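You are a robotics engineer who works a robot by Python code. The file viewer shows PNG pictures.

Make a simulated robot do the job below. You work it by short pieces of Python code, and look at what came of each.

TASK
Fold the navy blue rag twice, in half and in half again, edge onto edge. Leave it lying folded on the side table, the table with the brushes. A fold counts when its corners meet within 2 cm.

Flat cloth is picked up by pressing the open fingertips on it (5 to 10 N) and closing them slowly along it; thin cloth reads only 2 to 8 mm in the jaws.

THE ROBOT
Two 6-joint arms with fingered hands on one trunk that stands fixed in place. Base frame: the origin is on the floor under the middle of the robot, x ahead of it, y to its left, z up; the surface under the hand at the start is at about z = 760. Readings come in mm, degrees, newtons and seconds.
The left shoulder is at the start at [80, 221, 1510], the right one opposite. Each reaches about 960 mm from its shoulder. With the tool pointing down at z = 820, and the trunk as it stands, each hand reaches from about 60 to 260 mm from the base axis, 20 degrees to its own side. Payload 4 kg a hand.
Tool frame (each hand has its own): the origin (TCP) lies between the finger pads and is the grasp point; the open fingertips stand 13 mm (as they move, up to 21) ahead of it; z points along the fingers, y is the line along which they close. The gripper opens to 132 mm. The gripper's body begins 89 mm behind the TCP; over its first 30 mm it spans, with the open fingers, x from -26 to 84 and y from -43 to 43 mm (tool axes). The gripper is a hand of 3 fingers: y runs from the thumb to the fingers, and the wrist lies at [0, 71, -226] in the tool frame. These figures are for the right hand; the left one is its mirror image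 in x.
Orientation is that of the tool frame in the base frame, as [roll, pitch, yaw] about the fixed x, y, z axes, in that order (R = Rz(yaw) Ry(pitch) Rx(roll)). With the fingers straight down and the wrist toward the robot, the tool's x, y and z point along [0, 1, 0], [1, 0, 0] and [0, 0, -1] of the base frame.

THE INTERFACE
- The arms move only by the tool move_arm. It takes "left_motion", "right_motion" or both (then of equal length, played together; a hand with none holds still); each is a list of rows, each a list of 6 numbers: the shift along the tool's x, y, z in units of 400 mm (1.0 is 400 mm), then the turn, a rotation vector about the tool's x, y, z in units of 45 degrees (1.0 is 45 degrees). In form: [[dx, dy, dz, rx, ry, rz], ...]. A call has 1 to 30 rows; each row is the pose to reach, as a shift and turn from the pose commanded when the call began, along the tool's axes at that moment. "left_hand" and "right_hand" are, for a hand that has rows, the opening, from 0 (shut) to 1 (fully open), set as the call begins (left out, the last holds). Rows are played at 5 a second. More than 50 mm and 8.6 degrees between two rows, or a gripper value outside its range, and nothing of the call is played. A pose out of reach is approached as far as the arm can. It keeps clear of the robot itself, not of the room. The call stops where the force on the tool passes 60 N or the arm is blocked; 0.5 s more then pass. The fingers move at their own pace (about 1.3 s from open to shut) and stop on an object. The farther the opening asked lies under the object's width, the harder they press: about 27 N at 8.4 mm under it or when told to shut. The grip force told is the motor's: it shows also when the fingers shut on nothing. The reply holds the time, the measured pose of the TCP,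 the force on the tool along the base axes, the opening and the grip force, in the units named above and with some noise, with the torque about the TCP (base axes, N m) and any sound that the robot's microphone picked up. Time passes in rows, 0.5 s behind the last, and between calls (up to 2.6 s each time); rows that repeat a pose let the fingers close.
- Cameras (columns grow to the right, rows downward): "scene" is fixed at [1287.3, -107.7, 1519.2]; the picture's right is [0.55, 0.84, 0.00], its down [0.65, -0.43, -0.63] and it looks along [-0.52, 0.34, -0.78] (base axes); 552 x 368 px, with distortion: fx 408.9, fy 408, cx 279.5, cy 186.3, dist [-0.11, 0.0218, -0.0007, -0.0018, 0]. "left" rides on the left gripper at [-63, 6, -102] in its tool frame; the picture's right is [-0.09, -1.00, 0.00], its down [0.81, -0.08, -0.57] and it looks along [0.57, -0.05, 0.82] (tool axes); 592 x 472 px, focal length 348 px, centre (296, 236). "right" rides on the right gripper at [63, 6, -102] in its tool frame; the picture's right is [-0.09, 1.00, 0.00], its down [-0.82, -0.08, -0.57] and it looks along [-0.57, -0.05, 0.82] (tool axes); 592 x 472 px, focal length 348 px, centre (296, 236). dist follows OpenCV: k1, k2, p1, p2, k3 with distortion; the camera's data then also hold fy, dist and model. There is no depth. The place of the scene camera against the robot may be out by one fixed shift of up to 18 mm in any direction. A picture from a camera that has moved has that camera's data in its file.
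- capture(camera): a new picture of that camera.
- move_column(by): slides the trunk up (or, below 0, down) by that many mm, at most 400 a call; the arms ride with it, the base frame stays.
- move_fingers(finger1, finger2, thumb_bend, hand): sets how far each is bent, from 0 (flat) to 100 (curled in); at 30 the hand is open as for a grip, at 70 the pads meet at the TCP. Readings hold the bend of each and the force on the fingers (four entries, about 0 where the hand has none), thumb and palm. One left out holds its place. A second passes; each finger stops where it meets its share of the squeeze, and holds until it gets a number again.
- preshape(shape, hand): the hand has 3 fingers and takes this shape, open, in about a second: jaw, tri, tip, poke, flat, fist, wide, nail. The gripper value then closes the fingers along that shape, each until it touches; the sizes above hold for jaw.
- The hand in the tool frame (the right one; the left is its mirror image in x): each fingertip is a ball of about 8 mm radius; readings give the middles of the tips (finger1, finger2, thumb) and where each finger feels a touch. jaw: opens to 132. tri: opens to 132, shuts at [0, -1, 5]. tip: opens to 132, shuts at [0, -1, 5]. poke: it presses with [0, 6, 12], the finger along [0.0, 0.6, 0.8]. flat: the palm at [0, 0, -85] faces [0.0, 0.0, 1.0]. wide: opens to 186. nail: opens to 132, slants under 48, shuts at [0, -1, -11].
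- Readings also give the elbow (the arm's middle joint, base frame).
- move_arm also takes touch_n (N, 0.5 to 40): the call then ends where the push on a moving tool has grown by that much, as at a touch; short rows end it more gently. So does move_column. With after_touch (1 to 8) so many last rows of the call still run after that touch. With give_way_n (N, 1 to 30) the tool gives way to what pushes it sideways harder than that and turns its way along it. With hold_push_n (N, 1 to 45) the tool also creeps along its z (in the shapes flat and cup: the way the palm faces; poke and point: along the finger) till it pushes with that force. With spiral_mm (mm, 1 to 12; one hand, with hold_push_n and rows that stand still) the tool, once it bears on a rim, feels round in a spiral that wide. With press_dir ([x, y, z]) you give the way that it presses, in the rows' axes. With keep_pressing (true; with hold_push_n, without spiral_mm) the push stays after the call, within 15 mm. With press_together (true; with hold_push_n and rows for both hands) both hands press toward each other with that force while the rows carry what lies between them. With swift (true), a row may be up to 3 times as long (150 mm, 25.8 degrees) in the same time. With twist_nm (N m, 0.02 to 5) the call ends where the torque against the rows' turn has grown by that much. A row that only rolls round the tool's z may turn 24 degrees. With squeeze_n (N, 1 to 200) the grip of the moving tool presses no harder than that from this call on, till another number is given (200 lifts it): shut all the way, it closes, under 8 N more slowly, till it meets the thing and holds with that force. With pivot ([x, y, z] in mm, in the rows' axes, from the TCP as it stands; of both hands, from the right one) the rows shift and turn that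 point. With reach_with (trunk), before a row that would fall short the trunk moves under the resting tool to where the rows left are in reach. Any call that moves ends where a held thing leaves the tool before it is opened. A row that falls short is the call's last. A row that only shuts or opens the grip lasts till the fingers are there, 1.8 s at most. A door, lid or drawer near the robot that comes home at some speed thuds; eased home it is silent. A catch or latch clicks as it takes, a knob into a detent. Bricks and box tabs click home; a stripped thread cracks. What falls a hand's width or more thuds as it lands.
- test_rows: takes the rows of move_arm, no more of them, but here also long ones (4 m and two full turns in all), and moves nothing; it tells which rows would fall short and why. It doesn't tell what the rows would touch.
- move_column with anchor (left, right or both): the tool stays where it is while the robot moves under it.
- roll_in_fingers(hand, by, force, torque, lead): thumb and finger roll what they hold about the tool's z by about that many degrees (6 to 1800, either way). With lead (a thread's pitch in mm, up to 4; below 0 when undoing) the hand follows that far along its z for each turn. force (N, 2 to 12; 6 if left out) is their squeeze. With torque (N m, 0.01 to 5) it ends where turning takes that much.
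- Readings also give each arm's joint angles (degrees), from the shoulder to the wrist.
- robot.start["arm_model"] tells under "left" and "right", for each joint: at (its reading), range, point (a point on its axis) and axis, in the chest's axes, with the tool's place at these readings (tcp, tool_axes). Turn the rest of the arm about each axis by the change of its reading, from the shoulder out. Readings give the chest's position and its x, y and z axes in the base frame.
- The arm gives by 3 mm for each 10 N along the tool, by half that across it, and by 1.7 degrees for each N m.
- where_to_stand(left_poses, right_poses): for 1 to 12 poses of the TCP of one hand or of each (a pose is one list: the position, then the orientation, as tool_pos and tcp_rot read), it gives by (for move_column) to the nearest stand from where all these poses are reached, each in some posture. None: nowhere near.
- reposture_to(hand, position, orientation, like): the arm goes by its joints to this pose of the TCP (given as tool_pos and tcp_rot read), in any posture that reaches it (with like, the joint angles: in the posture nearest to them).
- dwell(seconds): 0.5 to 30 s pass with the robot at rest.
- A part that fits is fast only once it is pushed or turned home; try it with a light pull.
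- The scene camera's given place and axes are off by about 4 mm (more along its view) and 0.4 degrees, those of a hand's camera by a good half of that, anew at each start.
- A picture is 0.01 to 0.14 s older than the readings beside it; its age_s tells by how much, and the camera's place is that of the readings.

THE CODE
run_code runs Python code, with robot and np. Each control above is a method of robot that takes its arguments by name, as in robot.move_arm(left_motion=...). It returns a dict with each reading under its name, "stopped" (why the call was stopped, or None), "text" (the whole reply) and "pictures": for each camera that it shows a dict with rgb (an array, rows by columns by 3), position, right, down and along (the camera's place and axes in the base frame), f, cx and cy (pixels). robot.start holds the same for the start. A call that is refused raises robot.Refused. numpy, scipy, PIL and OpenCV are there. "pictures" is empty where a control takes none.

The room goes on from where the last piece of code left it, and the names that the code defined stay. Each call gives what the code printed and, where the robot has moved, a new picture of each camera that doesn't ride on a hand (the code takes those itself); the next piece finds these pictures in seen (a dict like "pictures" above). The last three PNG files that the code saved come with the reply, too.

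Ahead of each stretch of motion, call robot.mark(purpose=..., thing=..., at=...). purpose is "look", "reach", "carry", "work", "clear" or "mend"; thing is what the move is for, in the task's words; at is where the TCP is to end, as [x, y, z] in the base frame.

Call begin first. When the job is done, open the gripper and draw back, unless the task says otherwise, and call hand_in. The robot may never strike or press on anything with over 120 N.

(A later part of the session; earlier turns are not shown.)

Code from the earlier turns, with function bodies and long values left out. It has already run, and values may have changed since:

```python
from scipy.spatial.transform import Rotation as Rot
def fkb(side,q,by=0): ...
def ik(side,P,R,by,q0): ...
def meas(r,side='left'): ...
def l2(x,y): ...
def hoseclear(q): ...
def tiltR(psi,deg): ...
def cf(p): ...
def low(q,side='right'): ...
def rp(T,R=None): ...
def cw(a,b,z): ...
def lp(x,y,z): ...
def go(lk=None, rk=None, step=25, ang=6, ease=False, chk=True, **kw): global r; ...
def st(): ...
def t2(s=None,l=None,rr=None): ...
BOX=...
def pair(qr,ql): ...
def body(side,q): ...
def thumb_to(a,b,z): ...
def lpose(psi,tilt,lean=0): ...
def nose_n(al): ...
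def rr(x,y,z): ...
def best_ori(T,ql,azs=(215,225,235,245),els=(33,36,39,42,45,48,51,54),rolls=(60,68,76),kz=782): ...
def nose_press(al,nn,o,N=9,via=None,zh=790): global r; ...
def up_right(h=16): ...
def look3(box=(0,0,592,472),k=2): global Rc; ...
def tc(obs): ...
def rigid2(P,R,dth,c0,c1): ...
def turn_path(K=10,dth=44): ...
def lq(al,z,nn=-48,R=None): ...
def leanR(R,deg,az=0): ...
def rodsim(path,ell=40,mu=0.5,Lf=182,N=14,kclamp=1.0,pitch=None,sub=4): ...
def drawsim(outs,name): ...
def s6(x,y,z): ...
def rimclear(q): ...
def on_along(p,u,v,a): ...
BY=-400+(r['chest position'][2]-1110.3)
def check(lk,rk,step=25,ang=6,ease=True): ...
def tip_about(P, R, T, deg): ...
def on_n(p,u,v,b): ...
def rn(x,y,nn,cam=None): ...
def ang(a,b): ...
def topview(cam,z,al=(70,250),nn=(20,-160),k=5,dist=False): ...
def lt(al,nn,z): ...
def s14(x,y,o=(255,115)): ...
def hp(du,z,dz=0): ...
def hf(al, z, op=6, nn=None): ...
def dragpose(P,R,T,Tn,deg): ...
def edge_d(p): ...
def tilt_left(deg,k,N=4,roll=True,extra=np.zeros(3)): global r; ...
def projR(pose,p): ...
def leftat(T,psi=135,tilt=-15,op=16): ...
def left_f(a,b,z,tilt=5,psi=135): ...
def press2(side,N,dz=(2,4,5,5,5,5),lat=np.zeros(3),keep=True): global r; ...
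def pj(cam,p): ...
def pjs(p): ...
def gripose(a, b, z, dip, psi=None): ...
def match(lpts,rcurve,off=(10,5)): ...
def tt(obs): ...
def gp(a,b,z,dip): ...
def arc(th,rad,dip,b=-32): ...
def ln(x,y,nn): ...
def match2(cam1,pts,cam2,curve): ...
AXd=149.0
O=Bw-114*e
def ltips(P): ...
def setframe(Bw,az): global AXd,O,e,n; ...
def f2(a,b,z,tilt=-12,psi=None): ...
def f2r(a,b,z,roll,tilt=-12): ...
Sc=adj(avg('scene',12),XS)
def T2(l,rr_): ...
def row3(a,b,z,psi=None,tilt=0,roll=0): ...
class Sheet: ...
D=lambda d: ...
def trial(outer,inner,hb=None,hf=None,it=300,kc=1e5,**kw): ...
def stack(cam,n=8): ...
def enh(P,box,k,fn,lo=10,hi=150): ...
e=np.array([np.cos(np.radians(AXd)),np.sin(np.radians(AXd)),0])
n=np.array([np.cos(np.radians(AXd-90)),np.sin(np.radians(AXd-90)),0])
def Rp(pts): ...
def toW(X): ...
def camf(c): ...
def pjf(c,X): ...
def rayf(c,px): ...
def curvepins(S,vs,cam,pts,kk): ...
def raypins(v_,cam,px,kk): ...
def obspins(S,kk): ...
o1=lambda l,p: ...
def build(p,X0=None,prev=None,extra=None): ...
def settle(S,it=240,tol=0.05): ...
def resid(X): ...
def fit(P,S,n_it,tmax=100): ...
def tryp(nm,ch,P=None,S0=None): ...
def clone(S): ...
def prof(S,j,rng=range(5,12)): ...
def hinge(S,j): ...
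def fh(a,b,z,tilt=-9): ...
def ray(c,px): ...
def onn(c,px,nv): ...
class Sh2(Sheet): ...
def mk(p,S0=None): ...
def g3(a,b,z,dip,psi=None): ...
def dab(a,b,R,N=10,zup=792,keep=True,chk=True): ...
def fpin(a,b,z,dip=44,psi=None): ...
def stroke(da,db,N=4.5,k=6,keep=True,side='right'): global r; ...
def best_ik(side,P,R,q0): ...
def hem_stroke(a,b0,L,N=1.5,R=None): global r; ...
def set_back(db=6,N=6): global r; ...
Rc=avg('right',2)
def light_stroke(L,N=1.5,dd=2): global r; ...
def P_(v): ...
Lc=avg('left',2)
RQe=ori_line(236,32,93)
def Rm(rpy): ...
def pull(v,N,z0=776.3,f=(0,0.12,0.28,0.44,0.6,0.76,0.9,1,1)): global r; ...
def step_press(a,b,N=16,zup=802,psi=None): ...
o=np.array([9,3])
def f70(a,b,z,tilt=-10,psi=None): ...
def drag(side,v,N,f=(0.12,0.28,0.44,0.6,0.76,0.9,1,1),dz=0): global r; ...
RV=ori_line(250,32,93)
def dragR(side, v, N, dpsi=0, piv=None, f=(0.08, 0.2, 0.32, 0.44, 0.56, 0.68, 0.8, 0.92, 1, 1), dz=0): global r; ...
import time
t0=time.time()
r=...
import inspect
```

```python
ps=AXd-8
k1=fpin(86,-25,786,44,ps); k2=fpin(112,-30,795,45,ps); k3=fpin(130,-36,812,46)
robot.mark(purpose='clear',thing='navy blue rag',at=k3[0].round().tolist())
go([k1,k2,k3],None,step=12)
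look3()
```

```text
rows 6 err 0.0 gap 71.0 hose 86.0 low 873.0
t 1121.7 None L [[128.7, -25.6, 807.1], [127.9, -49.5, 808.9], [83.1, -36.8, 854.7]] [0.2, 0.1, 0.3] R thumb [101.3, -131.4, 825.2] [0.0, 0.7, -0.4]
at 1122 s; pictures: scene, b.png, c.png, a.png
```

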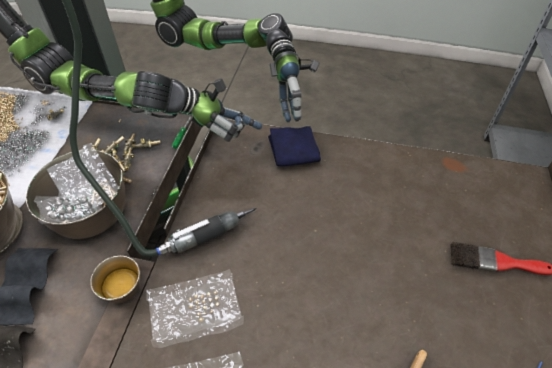

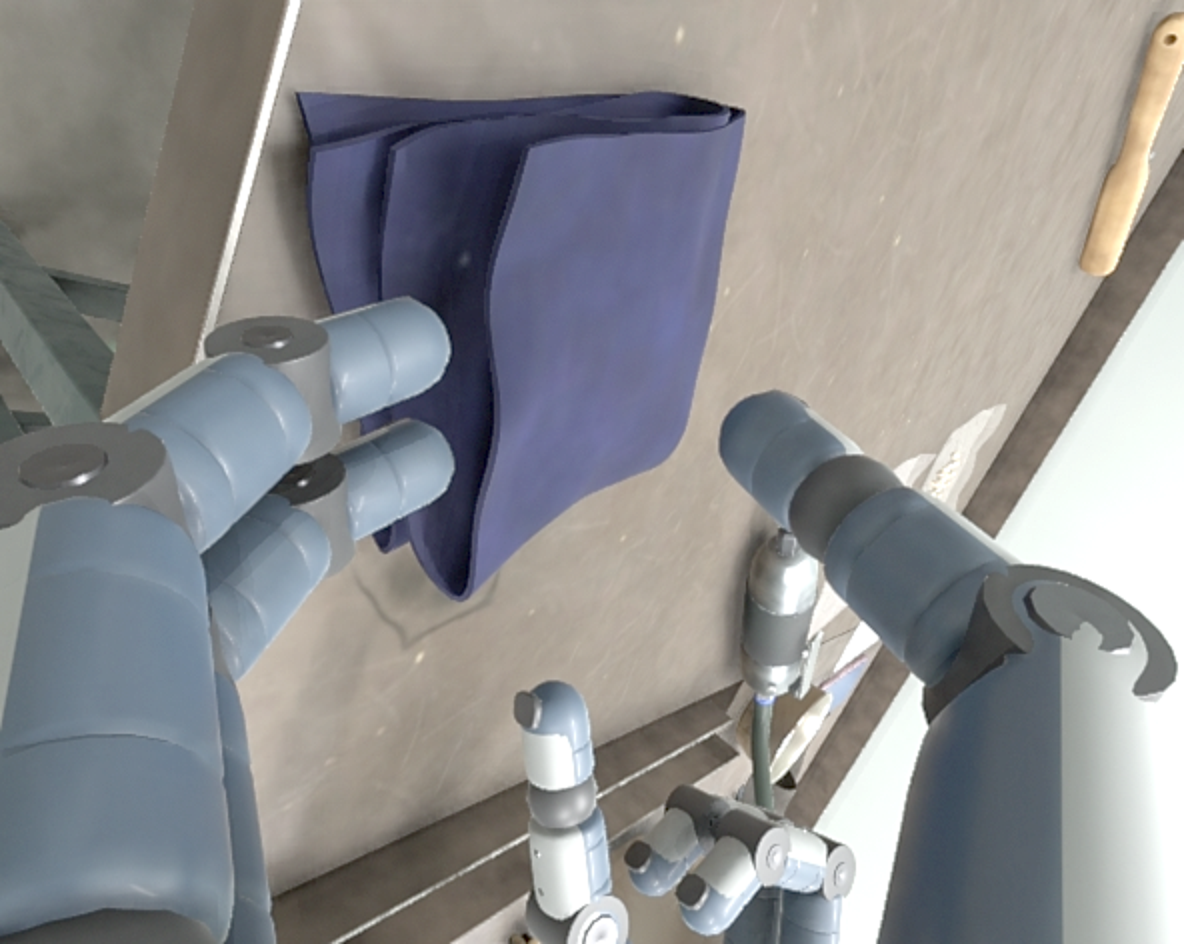

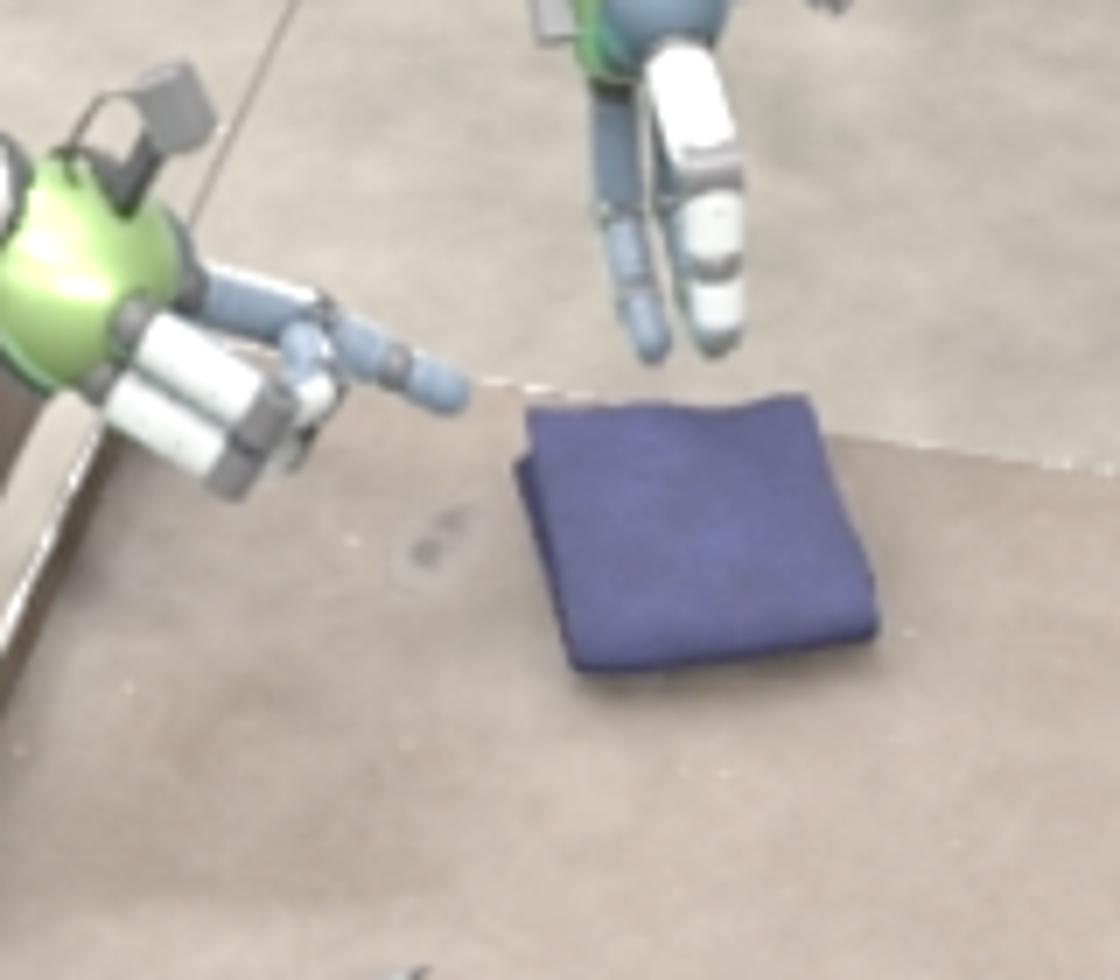

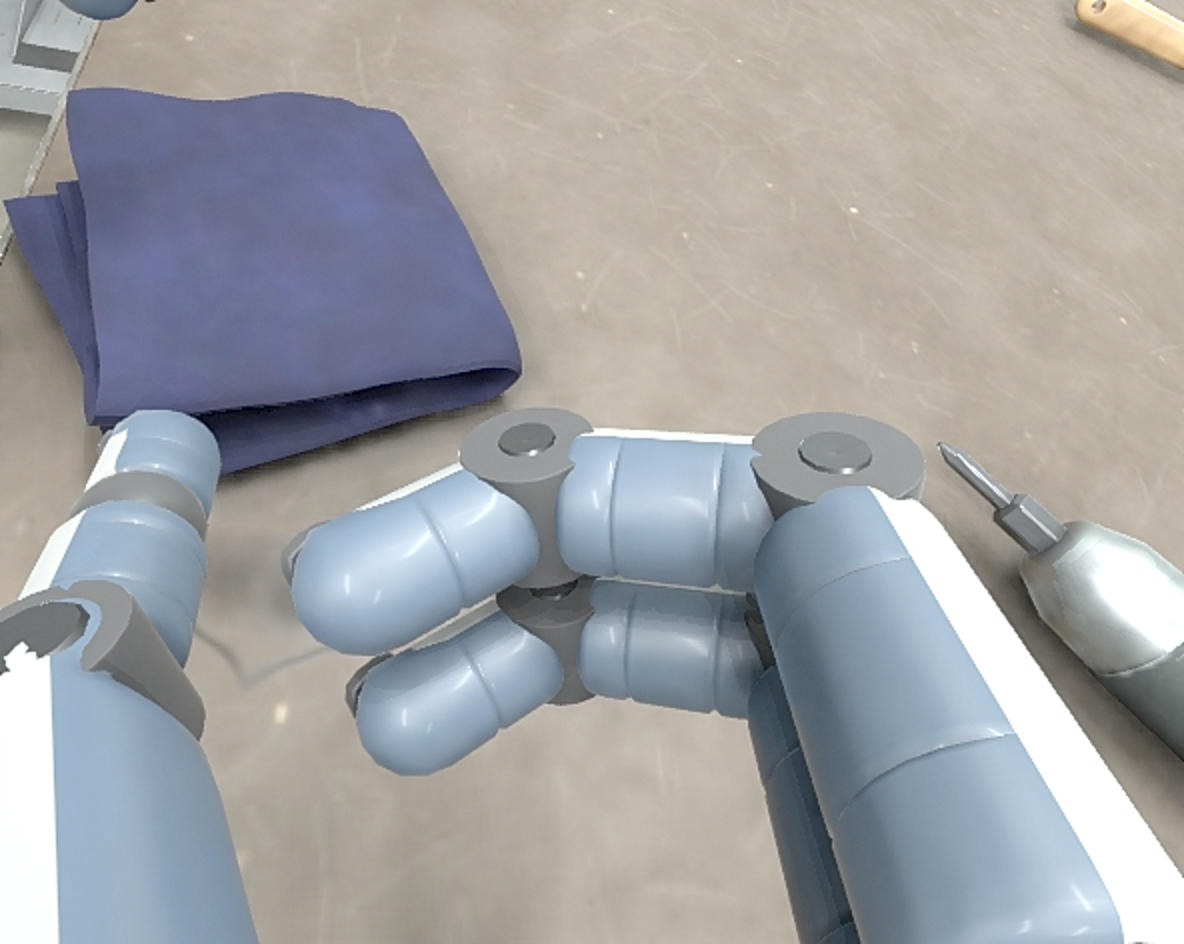

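```python
print('A',T2((311,149),(5,202)))
print('D',T2((391,149),(57,184)))
print('C',T2((528,147),(68,93)))
print('NR',T2((462,600),(90,422)))
print('B',lp(297,93,763),lp(297,93,765))
print('NL',lp(387,552,765),lp(387,552,768))
```

```text
A ([123.4, -2.2, 772.8], [0.3, 0.3])
D ([109.4, -2.3, 776.5], [0.4, 0.4])
C ([97.2, 2.1, 801.4], [0.1, 0.1])
NR ([114.1, -100.9, 800.8], [1.3, 1.3])
B [120.4   5.1 763. ] [121.3   5.4 765. ]
NL [ 113.1 -109.9  765. ] [ 114.6 -106.9  768. ]
at 1122 s; pictures: none, as the robot has not moved
```

```python
print('cams',cf(Lc['position']),cf(Rc['position']),cf(Sc['position']))
print('C free edge'); match([(528,147),(545,143),(570,139),(600,136),(630,134),(660,133),(690,133),(715,132),(735,120),(745,112)],[(68,93),(80,88),(100,88),(125,90),(150,94),(180,98),(215,101),(240,98),(260,95),(300,93),(330,97),(350,102),(375,108),(400,113)],off=o)
print('C end edge'); match([(528,147),(518,185),(503,230),(491,280),(490,330),(496,390),(497,440),(488,490),(477,550),(470,590)],[(68,93),(70,120),(76,160),(83,200),(88,240),(92,300),(96,350),(97,400),(94,420)],off=o)
LS=stack('left'); enh(LS,(130,30,390,120),5,'a.png'); enh(LS,(130,30,390,320),3,'b.png')
```

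```text
cams [183.6  26.7 903.3] [  91.8 -206.2  952. ] [-644.4 -258.  1516.3]
C free edge
(528, 147) [ 97.4   2.1 801.5] 1.0
(545, 143) [ 94.    2.6 802. ] 1.0
(570, 139) [ 87.5   2.8 801.5] 0.8
(600, 136) [ 76.6   2.3 798.5] 0.5
(630, 134) [ 65.2   1.6 796. ] 0.4
(660, 133) [ 55.1   1.3 795.5] 0.5
(690, 133) [ 45.8   1.  796.5] 0.7
(715, 132) [ 35.8   0.7 796. ] 0.2
(735, 120) [ 20.7   1.7 790.5] 0.6
(745, 112) [ 11.1   2.6 786.5] 0.4
C end edge
(528, 147) [ 97.    1.9 801. ] 0.9
(518, 185) [ 98.6  -4.4 800.5] 0.5
(503, 230) [100.3 -12.8 798.5] 1.2
(491, 280) [101.4 -22.8 796.5] 0.5
(490, 330) [102.4 -32.8 797.5] 1.3
(496, 390) [103.4 -44.7 801. ] 0.4
(497, 440) [104.5 -55.7 803. ] 0.3
(488, 490) [106.8 -68.1 803. ] 0.8
(477, 550) [109.9 -84.3 803. ] 1.8
(470, 590) [112. -96. 803.] 0.4
at 1122 s; pictures: a.png, b.png
```

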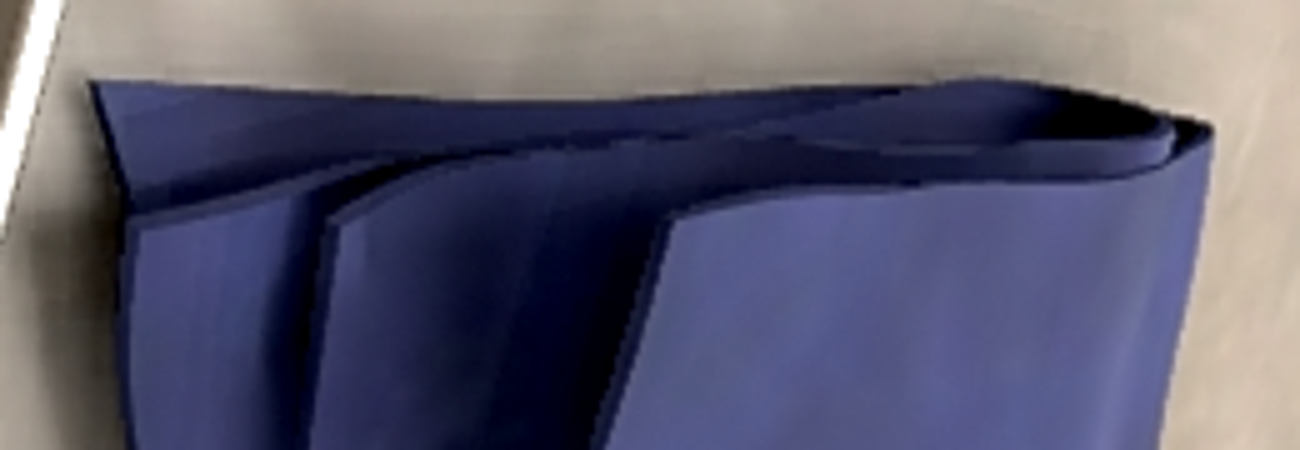

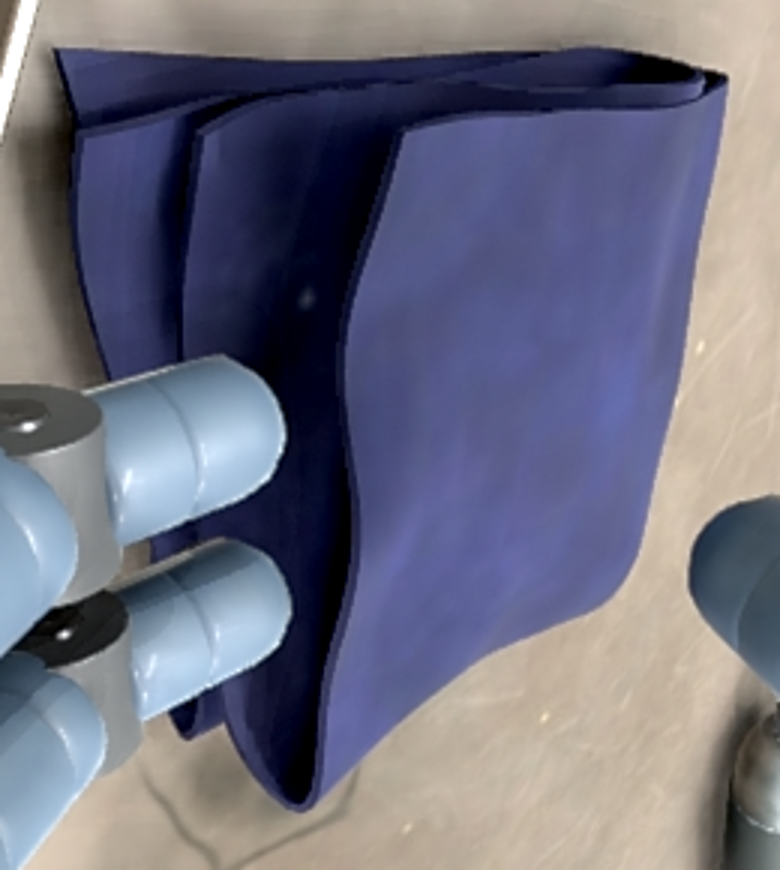

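```python
def tu(a,b,z,dip,phi,T=np.array([0,-26.,4.])):
    R=tiltR(phi,90-dip); return (cw(a,b,z)-R@T,R)
ql0=np.array(r['left_joint angles']); qr0=np.array(r['right_joint angles'])
print(e,n,O)
for phi in (-20,0,14,25,40):
  for dip in (35,45,55):
    P,R=tu(84,-13,787,dip,phi)
    best=None
    for q0 in ([17,36,0,41,-12,-100,-18],[28,10,0,97,0,-60,0],[28,10,0,97,60,-50,0],[28,10,0,97,-60,-50,0]):
        q,er=ik('left',P,R,BY,np.array(q0,float))
        if best is None or er<best[1]-0.01: best=(q,er)
    q,er=best
    print(phi,dip,q.round(),round(er,1),pair(qr0,q)[:2],pair(qr0,q)[3],'cam',cf(P+R@np.array([-63,6,-102.])))
```

```text
[-0.94088077  0.33873792  0.        ] [0.33873792 0.94088077 0.        ] [781.56897335 362.72399797   0.        ]
-20 35 [ 22.  26.   0.  83.  10. -98. -40.] 0.0 (56, 'thumb') cam cam [152.7 -75.8 874. ]
-20 45 [  20.   31.    0.   78.    3. -105.  -39.] 0.0 (55, 'thumb') cam cam [136.5 -75.8 884.6]
-20 55 [  17.   37.    0.   69.   -3. -111.  -38.] 0.0 (56, 'thumb') cam cam [118.8 -75.9 892.2]
0 35 [ 18.  23.   0.  89.   5. -97. -17.] 0.0 (32, 'thumb') cam cam [127.1 -95.5 874. ]
0 45 [  17.   29.    0.   82.    1. -106.  -16.] 0.0 (40, 'thumb') cam cam [111.9 -90.  884.6]
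0 55 [  16.   36.    0.   72.   -1. -113.  -16.] 0.0 (49, 'thumb') cam cam [ 95.2 -84.  892.2]
14 35 [ 14.  22.   0.  90.   0. -97.  -0.] 0.0 (23, 'thumb') cam cam [ 105.9 -103.4  874. ]
14 45 [  14.   28.    0.   83.    0. -106.   -0.] 0.0 (38, 'thumb') cam cam [ 92.4 -94.5 884.6]
14 55 [  14.   36.    0.   73.   -0. -113.   -0.] 0.0 (52, 'thumb') cam cam [ 77.7 -84.6 892.2]
25 35 [ 12.  22.   0.  89.  -3. -97.  13.] 0.0 (24, 'thumb') cam cam [  88.2 -106.   874. ]
25 45 [  13.   29.    0.   82.   -1. -106.   12.] 0.0 (41, 'thumb') cam cam [ 76.7 -94.6 884.6]
25 55 [  13.   36.    0.   72.    1. -113.   12.] 0.0 (59, 'thumb') cam cam [ 64.1 -82.1 892.2]
40 35 [  8.  24.   0.  86.  -8. -97.  30.] 0.0 (20, 'thumb') h110 cam [  64.  -103.9  874. ]
40 45 [  10.   30.    0.   80.   -3. -106.   29.] 0.0 (37, 'thumb') h110 cam [ 55.9 -89.9 884.6]
40 55 [  12.   37.    0.   71.    3. -112.   29.] 0.0 (54, 'thumb') h110 cam [ 46.9 -74.6 892.2]
at 1122 s; pictures: none, as the robot has not moved
```

```python
P_,R_=meas(r,'left')
def ontool(px,xv):
    p,d=ray(Lc,*l2(*px)); p=R_.T@(p-P_); d=R_.T@d; t=(xv-p[0])/d[0]; return (p+t*d).round(1)
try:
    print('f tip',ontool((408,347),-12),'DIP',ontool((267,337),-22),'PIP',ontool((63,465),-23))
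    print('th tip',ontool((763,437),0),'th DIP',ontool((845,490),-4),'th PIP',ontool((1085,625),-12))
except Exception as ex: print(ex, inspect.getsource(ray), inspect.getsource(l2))
print('D end edge'); match([(391,149),(386,190),(382,240),(380,290),(412,540),(430,575),(450,597)],[(57,184),(63,220),(72,270),(82,330),(87,380),(88,420)],off=o)
print('A end edge'); match([(311,149),(308,190),(310,230),(318,270),(330,310),(376,540)],[(5,202),(20,250),(40,300),(60,350),(75,390),(85,415)],off=o)
print('J',t2(s=(574,665),rr=(521+9,372+3)))
for px in [(230,472),(300,455),(350,440),(420,416),(470,407),(500,398)]: print('base hem',rr(px[0]+9,px[1]+3,765),rr(px[0]+9,px[1]+3,768))
RS=stack('right'); enh(RS,(0,30,290,260),4,'a.png')
```

```text
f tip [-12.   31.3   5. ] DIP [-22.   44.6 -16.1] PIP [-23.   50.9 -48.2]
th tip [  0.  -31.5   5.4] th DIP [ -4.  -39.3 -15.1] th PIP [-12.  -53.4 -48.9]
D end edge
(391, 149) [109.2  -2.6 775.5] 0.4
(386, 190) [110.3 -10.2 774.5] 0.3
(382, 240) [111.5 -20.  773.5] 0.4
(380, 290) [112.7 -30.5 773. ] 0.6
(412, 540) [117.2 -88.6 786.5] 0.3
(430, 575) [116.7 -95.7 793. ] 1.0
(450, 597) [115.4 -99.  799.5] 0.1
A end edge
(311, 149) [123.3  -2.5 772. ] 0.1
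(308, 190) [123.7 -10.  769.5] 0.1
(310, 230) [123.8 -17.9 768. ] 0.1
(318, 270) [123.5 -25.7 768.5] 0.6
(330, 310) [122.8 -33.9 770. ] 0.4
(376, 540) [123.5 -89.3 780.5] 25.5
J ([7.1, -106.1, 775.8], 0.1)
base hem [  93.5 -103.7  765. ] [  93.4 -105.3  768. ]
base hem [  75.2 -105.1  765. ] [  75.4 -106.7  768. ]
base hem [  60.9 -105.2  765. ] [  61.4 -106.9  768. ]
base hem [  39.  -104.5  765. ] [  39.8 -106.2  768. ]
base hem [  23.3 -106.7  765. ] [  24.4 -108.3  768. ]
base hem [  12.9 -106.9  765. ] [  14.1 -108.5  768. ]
at 1122 s; pictures: a.png
```

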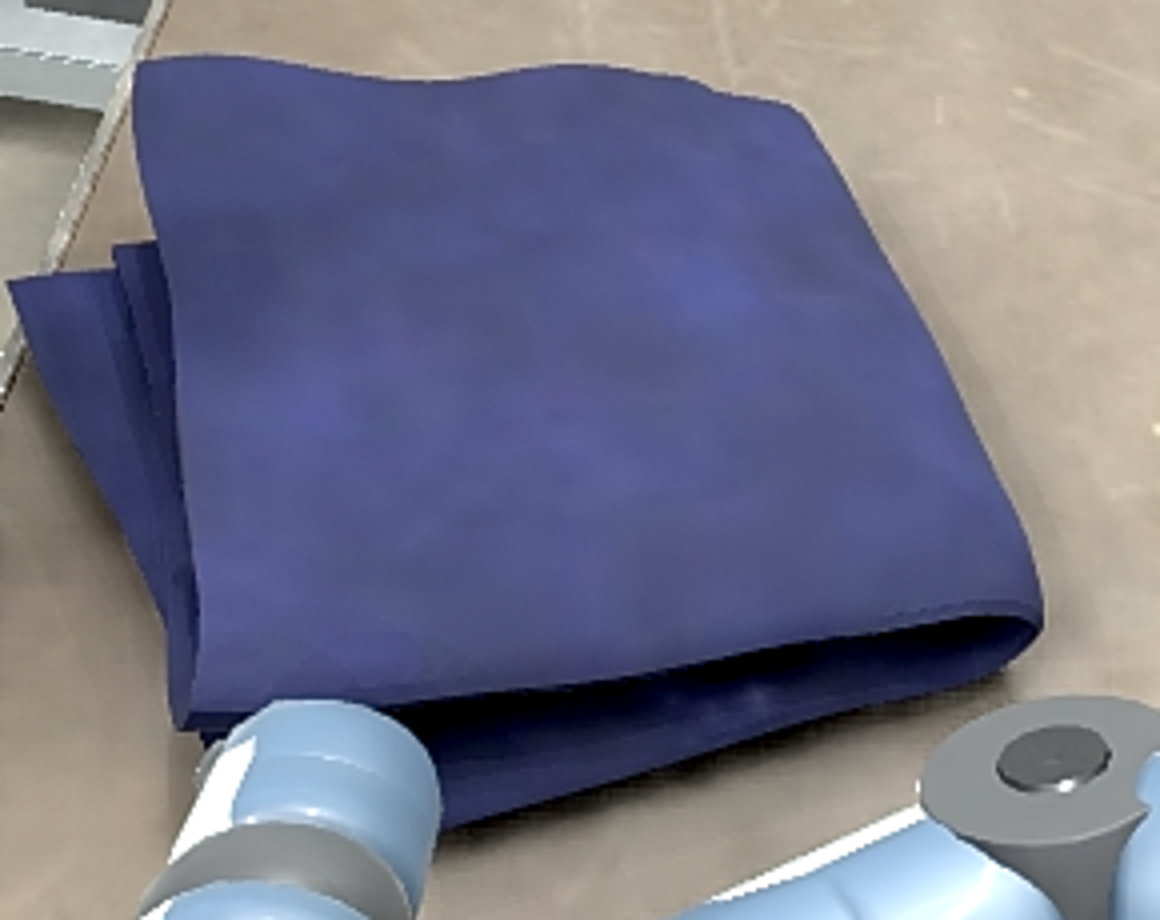

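```python
def roll_z(R,deg): return R@Rot.from_euler('z',deg,degrees=True).as_matrix()
R0=meas(r,'left')[1]; PH=AXd-180
TH=np.array([0,-32.,4.])
kL=[]
Rend=tiltR(PH,90-42)
for s_ in (1,-1):
    Rmid=roll_z(R0,90*s_); print(s_,'cam offset',(cf(O+Rmid@np.array([-63,6,-102.]))))
sg=1 if (roll_z(R0,90)@np.array([-63,0,0.]))[2]>0 else -1
kL=[(cw(135,-40,842),roll_z(tiltR(AXd,-38),45*sg)),(cw(135,-40,842),roll_z(tiltR(AXd,-35),90*sg)),(cw(130,-42,836),roll_z(tiltR(AXd,-40),135*sg)),tu(135,-45,803,42,PH,TH)]
kR=[rp(cw(97,-130,800),RV)]
rl,rr_=check(kL,kR,step=30,ang=8,ease=False)
print(len(rl)); print(robot.test_rows(left_motion=rl[:30],right_motion=rr_[:30])['text'])
T66=np.array([0,-15.5,4.])
for P,R in [tu(125,-45,790,42,PH,T66),tu(90,-45,790,42,PH,T66),tu(91,-68,796,42,PH,T66),tu(110,-72,796,42,PH,T66),tu(110,-72,776,42,PH,T66)]:
    ql,e1=ik('left',P,R,BY,np.array([20,31,0,78,3,-105,-39.]))
    for T_,RR in [(cw(93,-99,772),RV),(cw(15,-98,777),RV)]:
        qr,e2=ik('right',*rp(T_,RR),BY,qr0); print(round(e1,1),round(e2,1),pair(qr,ql),rimclear(qr),hoseclear(qr),low(qr))
```

```text
1 cam offset [ 25.9   6.  117. ]
-1 cam offset [116.3  -5.8  29.2]
[116.0, -38.0, 836.0] [100.0, -131.0, 825.0] 0.0 0.0 (73, 'thumb') low 876 rim 79 hose 86 kn 847
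[122.0, -39.0, 838.0] [100.0, -131.0, 824.0] 0.0 0.0 (70, 'thumb') low 876 rim 78 hose 86 kn 846
[127.0, -39.0, 840.0] [100.0, -131.0, 822.0] 0.0 0.0 (66, 'thumb') low 876 rim 77 hose 87 kn 845
[131.0, -40.0, 841.0] [100.0, -131.0, 821.0] 0.0 0.0 (63, 'thumb') low 876 rim 76 hose 87 kn 844
[134.0, -40.0, 842.0] [100.0, -131.0, 820.0] 0.0 0.0 (60, 'thumb') low 876 rim 75 hose 87 kn 843
[135.0, -40.0, 842.0] [100.0, -131.0, 819.0] 0.0 0.0 (57, 'thumb') low 875 rim 74 hose 88 kn 841
[135.0, -40.0, 842.0] [100.0, -131.0, 818.0] 0.0 0.0 (55, 'thumb') low 875 rim 73 hose 88 kn 840
[135.0, -40.0, 842.0] [99.0, -131.0, 817.0] 0.0 0.0 (53, 'thumb') low 875 rim 72 hose 88 kn 839
[135.0, -40.0, 842.0] [99.0, -131.0, 816.0] 0.0 0.0 (52, 'thumb') low 875 rim 71 hose 89 kn 838
[135.0, -40.0, 842.0] [99.0, -131.0, 815.0] 0.0 0.0 (52, 'thumb') low 875 rim 70 hose 89 kn 837
[135.0, -40.0, 842.0] [99.0, -131.0, 814.0] 0.0 0.0 (52, 'thumb') low 875 rim 69 hose 89 kn 836
[135.0, -40.0, 842.0] [99.0, -130.0, 813.0] 0.7 0.0 (52, 'thumb') low 875 rim 68 hose 90 kn 835
[135.0, -40.0, 842.0] [99.0, -130.0, 812.0] 14.1 0.0 (48, 'thumb') low 875 rim 67 hose 90 kn 834
[134.0, -40.0, 841.0] [98.0, -130.0, 811.0] 25.1 0.0 (45, 'thumb') low 875 rim 66 hose 90 kn 833
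[133.0, -41.0, 840.0] [98.0, -130.0, 810.0] 33.5 0.0 (45, 'thumb') low 875 rim 65 hose 91 kn 831
[132.0, -41.0, 838.0] [98.0, -130.0, 808.0] 39.3 0.0 (47, 'thumb') low 875 rim 64 hose 91 kn 830
[131.0, -42.0, 837.0] [98.0, -130.0, 808.0] 42.6 0.0 (51, 'thumb') low 875 rim 63 hose 91 kn 829
[130.0, -42.0, 836.0] [98.0, -130.0, 806.0] 43.2 0.0 (56, 'thumb') low 875 rim 62 hose 92 kn 828
[128.0, -42.0, 835.0] [98.0, -130.0, 805.0] 38.3 0.0 (60, 'thumb') low 875 rim 61 hose 92 kn 827
[127.0, -43.0, 834.0] [98.0, -130.0, 804.0] 31.0 0.0 (64, 'thumb') low 875 rim 60 hose 92 kn 826
[124.0, -43.0, 833.0] [97.0, -130.0, 803.0] 21.5 0.0 (67, 'thumb') low 874 rim 59 hose 93 kn 825
[122.0, -44.0, 832.0] [97.0, -130.0, 802.0] 10.1 0.0 (69, 'thumb') low 874 rim 58 hose 93 kn 824
[119.0, -44.0, 831.0] [97.0, -130.0, 801.0] 0.0 0.0 (71, 'thumb') low 874 rim 57 hose 93 kn 823
[117.0, -45.0, 830.0] [97.0, -130.0, 800.0] 0.0 0.0 (68, 'thumb') low 874 rim 56 hose 94 kn 821
24
left hand would fall short: row 13, 14, 15, 16, 17, 18, 19, 20, 21, 22, 23, 24 (row 13: joint 5 at its end (1 is at the shoulder); short by 2.0 mm and 8.0 degrees; another posture of the arm reaches the last pose; with reach_with the robot looks for a place from which the rows are in reach)
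left fingertips at the last pose, as now bent (base frame): [[676.0, 340.0, 850.0], [683.0, 363.0, 850.0], [638.0, 367.0, 803.0]]
right fingertips at the last pose, as now bent (base frame): [[645.0, 218.0, 848.0], [642.0, 205.0, 828.0], [645.0, 273.0, 800.0]]
0.0 0.0 (45, 'thumb', [661.0, 301.0, 772.0], 'fing', [679.0, 352.0, 825.0]) 53 (112, 11) 890
0.0 0.0 (75, 'thumb', [734.0, 276.0, 777.0], 'fing', [679.0, 352.0, 825.0]) 71 (52, 10) 950
0.0 0.0 (35, 'thumb', [661.0, 301.0, 772.0], 'thumb', [671.0, 355.0, 778.0]) 53 (112, 11) 890
0.0 0.0 (53, 'thumb', [734.0, 276.0, 777.0], 'fing', [712.0, 340.0, 825.0]) 71 (52, 10) 950
0.0 0.0 (14, 'thumb', [661.0, 301.0, 772.0], 'thumb', [663.0, 333.0, 784.0]) 53 (112, 11) 890
0.0 0.0 (45, 'thumb', [734.0, 276.0, 777.0], 'fing', [703.0, 319.0, 831.0]) 71 (52, 10) 950
0.0 0.0 (21, 'thumb', [661.0, 301.0, 772.0], 'thumb', [643.0, 336.0, 784.0]) 53 (112, 11) 890
0.0 0.0 (56, 'thumb2', [712.0, 242.0, 801.0], 'fing', [684.0, 321.0, 831.0]) 71 (52, 10) 950
0.0 0.0 (19, 'thumb', [661.0, 301.0, 772.0], 'fing', [684.0, 321.0, 811.0]) 53 (112, 11) 890
0.0 0.0 (45, 'thumb', [734.0, 276.0, 777.0], 'fing', [684.0, 321.0, 811.0]) 71 (52, 10) 950
at 1122 s; pictures: scene
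```

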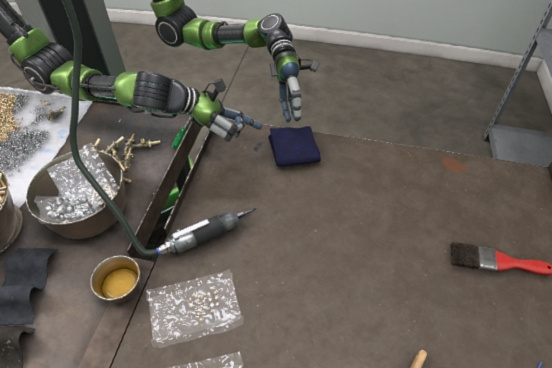

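```python
Pe,Re=tu(135,-45,803,42,PH,TH)
qe,_=ik('left',Pe,Re,BY,np.array([20,31,0,78,3,-105,-39.])); qs,_=ik('left',*meas(r,'left'),BY,ql0)
kL=[]
for s in np.linspace(0.1,1,10):
    q=qs+(qe-qs)*s; P,R,_=fkb('left',q,BY)
    Pw=meas(r,'left')[0]*(1-s)+Pe*s+np.array([0,0,14*np.sin(np.pi*s)])+e*12*np.sin(np.pi*s)
    kL.append((Pw,R)); print(round(s,1),cf(P),cf(Pw),'dip',round(np.degrees(np.arcsin(-R[2,2]))),[cf(Pw+R@np.array(t)).round().tolist() for t in ([0,-33,4],[12,33,5],[-12,33,5])],cf(Pw+R@np.array([-63,6,-102])).round())
kL[-1]=(Pe,Re)
rl,rr_=check(kL,kR,step=30,ang=8,ease=False)
print(len(rl)); print(robot.test_rows(left_motion=rl[:30],right_motion=rr_[:30])['text'])
```

```text
0.1 [112.8 -17.8 823.8] [113.5 -38.2 838.1] dip 49 [[86.0, -47.0, 854.0], [137.0, -39.0, 812.0], [134.0, -16.0, 820.0]] [174.   4. 932.]
0.2 [114.2   0.8 822.3] [117.6 -39.  841.5] dip 47 [[90.0, -56.0, 850.0], [143.0, -28.0, 819.0], [136.0, -10.0, 833.0]] [164. -22. 951.]
0.3 [112.4  15.1 827. ] [121.  -39.7 844.1] dip 42 [[96.0, -62.0, 844.0], [146.0, -19.0, 829.0], [135.0, -7.0, 847.0]] [156. -51. 958.]
0.4 [107.6  23.2 834.6] [123.5 -40.5 845.6] dip 36 [[104.0, -66.0, 837.0], [145.0, -13.0, 840.0], [131.0, -8.0, 859.0]] [153. -78. 956.]
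0.5 [101.1  24.1 841.9] [124.8 -41.2 845.8] dip 31 [[112.0, -67.0, 829.0], [140.0, -9.0, 849.0], [124.0, -13.0, 867.0]] [ 154. -100.  947.]
0.6 [ 95.   18.2 846.4] [125.  -42.  844.7] dip 28 [[119.0, -65.0, 821.0], [132.0, -9.0, 857.0], [116.0, -20.0, 871.0]] [ 159. -115.  934.]
0.7 [ 91.6   6.7 846.8] [124.  -42.7 842.2] dip 27 [[126.0, -61.0, 815.0], [122.0, -12.0, 860.0], [108.0, -29.0, 871.0]] [ 167. -123.  921.]
0.8 [ 93.2  -8.7 843. ] [122.1 -43.5 838.6] dip 30 [[131.0, -56.0, 809.0], [111.0, -18.0, 861.0], [101.0, -39.0, 866.0]] [ 176. -124.  910.]
0.9 [101.3 -26.4 836.5] [119.5 -44.2 834.3] dip 35 [[134.0, -51.0, 805.0], [100.0, -25.0, 857.0], [95.0, -48.0, 859.0]] [ 184. -118.  904.]
1.0 [116.6 -45.  829.5] [116.6 -45.  829.5] dip 42 [[136.0, -45.0, 802.0], [91.0, -33.0, 851.0], [91.0, -57.0, 851.0]] [ 188. -108.  902.]
[111.0, -38.0, 836.0] [100.0, -131.0, 825.0] 0.0 0.0 (72, 'thumb') low 876 rim 79 hose 86 kn 847
[112.0, -38.0, 837.0] [100.0, -131.0, 824.0] 0.0 0.0 (73, 'thumb') low 876 rim 78 hose 86 kn 846
[114.0, -38.0, 838.0] [100.0, -131.0, 822.0] 0.0 0.0 (70, 'thumb') low 876 rim 77 hose 87 kn 845
[115.0, -39.0, 840.0] [100.0, -131.0, 822.0] 0.0 0.0 (66, 'thumb') low 876 rim 76 hose 87 kn 844
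[117.0, -39.0, 841.0] [100.0, -131.0, 820.0] 0.0 0.0 (63, 'thumb') low 876 rim 75 hose 87 kn 843
[118.0, -39.0, 842.0] [100.0, -131.0, 820.0] 0.0 0.0 (60, 'thumb') low 875 rim 74 hose 88 kn 842
[120.0, -39.0, 843.0] [100.0, -131.0, 818.0] 0.0 0.0 (56, 'thumb') low 875 rim 73 hose 88 kn 841
[121.0, -40.0, 844.0] [99.0, -131.0, 817.0] 0.0 0.0 (51, 'thumb') low 875 rim 72 hose 88 kn 840
[122.0, -40.0, 845.0] [99.0, -131.0, 816.0] 0.0 0.0 (47, 'thumb') low 875 rim 71 hose 89 kn 838
[123.0, -40.0, 845.0] [99.0, -131.0, 815.0] 0.0 0.0 (44, 'thumb') low 875 rim 70 hose 89 kn 837
[124.0, -40.0, 846.0] [99.0, -131.0, 814.0] 0.0 0.0 (41, 'thumb') low 875 rim 69 hose 89 kn 836
[124.0, -41.0, 846.0] [99.0, -130.0, 813.0] 0.0 0.0 (40, 'thumb') low 875 rim 68 hose 90 kn 835
[125.0, -41.0, 846.0] [99.0, -130.0, 812.0] 0.0 0.0 (40, 'thumb') low 875 rim 67 hose 90 kn 834
[125.0, -41.0, 846.0] [99.0, -130.0, 811.0] 0.0 0.0 (42, 'thumb') low 875 rim 66 hose 90 kn 833
[125.0, -42.0, 845.0] [98.0, -130.0, 810.0] 0.0 0.0 (44, 'thumb') low 875 rim 65 hose 90 kn 832
[125.0, -42.0, 845.0] [98.0, -130.0, 809.0] 0.0 0.0 (48, 'thumb') low 875 rim 64 hose 91 kn 831
[125.0, -42.0, 844.0] [98.0, -130.0, 808.0] 0.0 0.0 (53, 'thumb') low 875 rim 64 hose 91 kn 830
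[124.0, -43.0, 843.0] [98.0, -130.0, 807.0] 0.0 0.0 (55, 'thumb') low 875 rim 63 hose 91 kn 829
[124.0, -43.0, 841.0] [98.0, -130.0, 806.0] 0.0 0.0 (57, 'thumb') low 875 rim 62 hose 92 kn 828
[123.0, -43.0, 840.0] [98.0, -130.0, 805.0] 0.0 0.0 (60, 'thumb') low 875 rim 61 hose 92 kn 827
[122.0, -44.0, 838.0] [98.0, -130.0, 804.0] 0.0 0.0 (63, 'thumb') low 874 rim 60 hose 92 kn 826
[121.0, -44.0, 836.0] [97.0, -130.0, 803.0] 0.0 0.0 (65, 'thumb') low 874 rim 59 hose 93 kn 825
[119.0, -44.0, 834.0] [97.0, -130.0, 802.0] 0.0 0.0 (68, 'thumb') low 874 rim 58 hose 93 kn 824
[118.0, -45.0, 832.0] [97.0, -130.0, 801.0] 0.0 0.0 (71, 'thumb') low 874 rim 57 hose 93 kn 822
[117.0, -45.0, 830.0] [97.0, -130.0, 800.0] 0.0 0.0 (68, 'thumb') low 874 rim 56 hose 94 kn 821
25
every row is in reach
left fingertips at the last pose, as now bent (base frame): [[676.0, 340.0, 850.0], [683.0, 363.0, 850.0], [638.0, 367.0, 803.0]]
right fingertips at the last pose, as now bent (base frame): [[645.0, 218.0, 848.0], [642.0, 205.0, 828.0], [645.0, 273.0, 800.0]]
at 1122 s; pictures: scene
```

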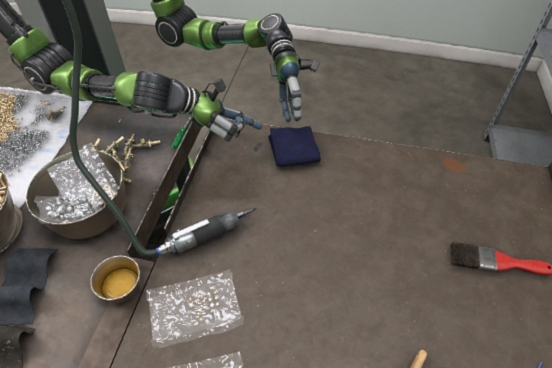

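```python
robot.mark(purpose='mend',thing='navy blue rag',at=Pe.round().tolist())
r=robot.move_arm(left_motion=rl,right_motion=rr_,squeeze_n=4); st()
print(r['left_bend'],r['right_bend'])
look3()
```

```text
t 1127.7 None L [[92.0, -55.6, 850.0], [93.9, -31.7, 849.1], [138.0, -44.4, 802.7]] [-0.3, 0.6, 0.5] R thumb [97.2, -130.0, 798.4] [0.0, 0.0, -0.2]
[55.0, 56.0, 56.0] [100.0, 100.0, 30.0]
at 1128 s; pictures: scene, b.png, c.png, a.png
```

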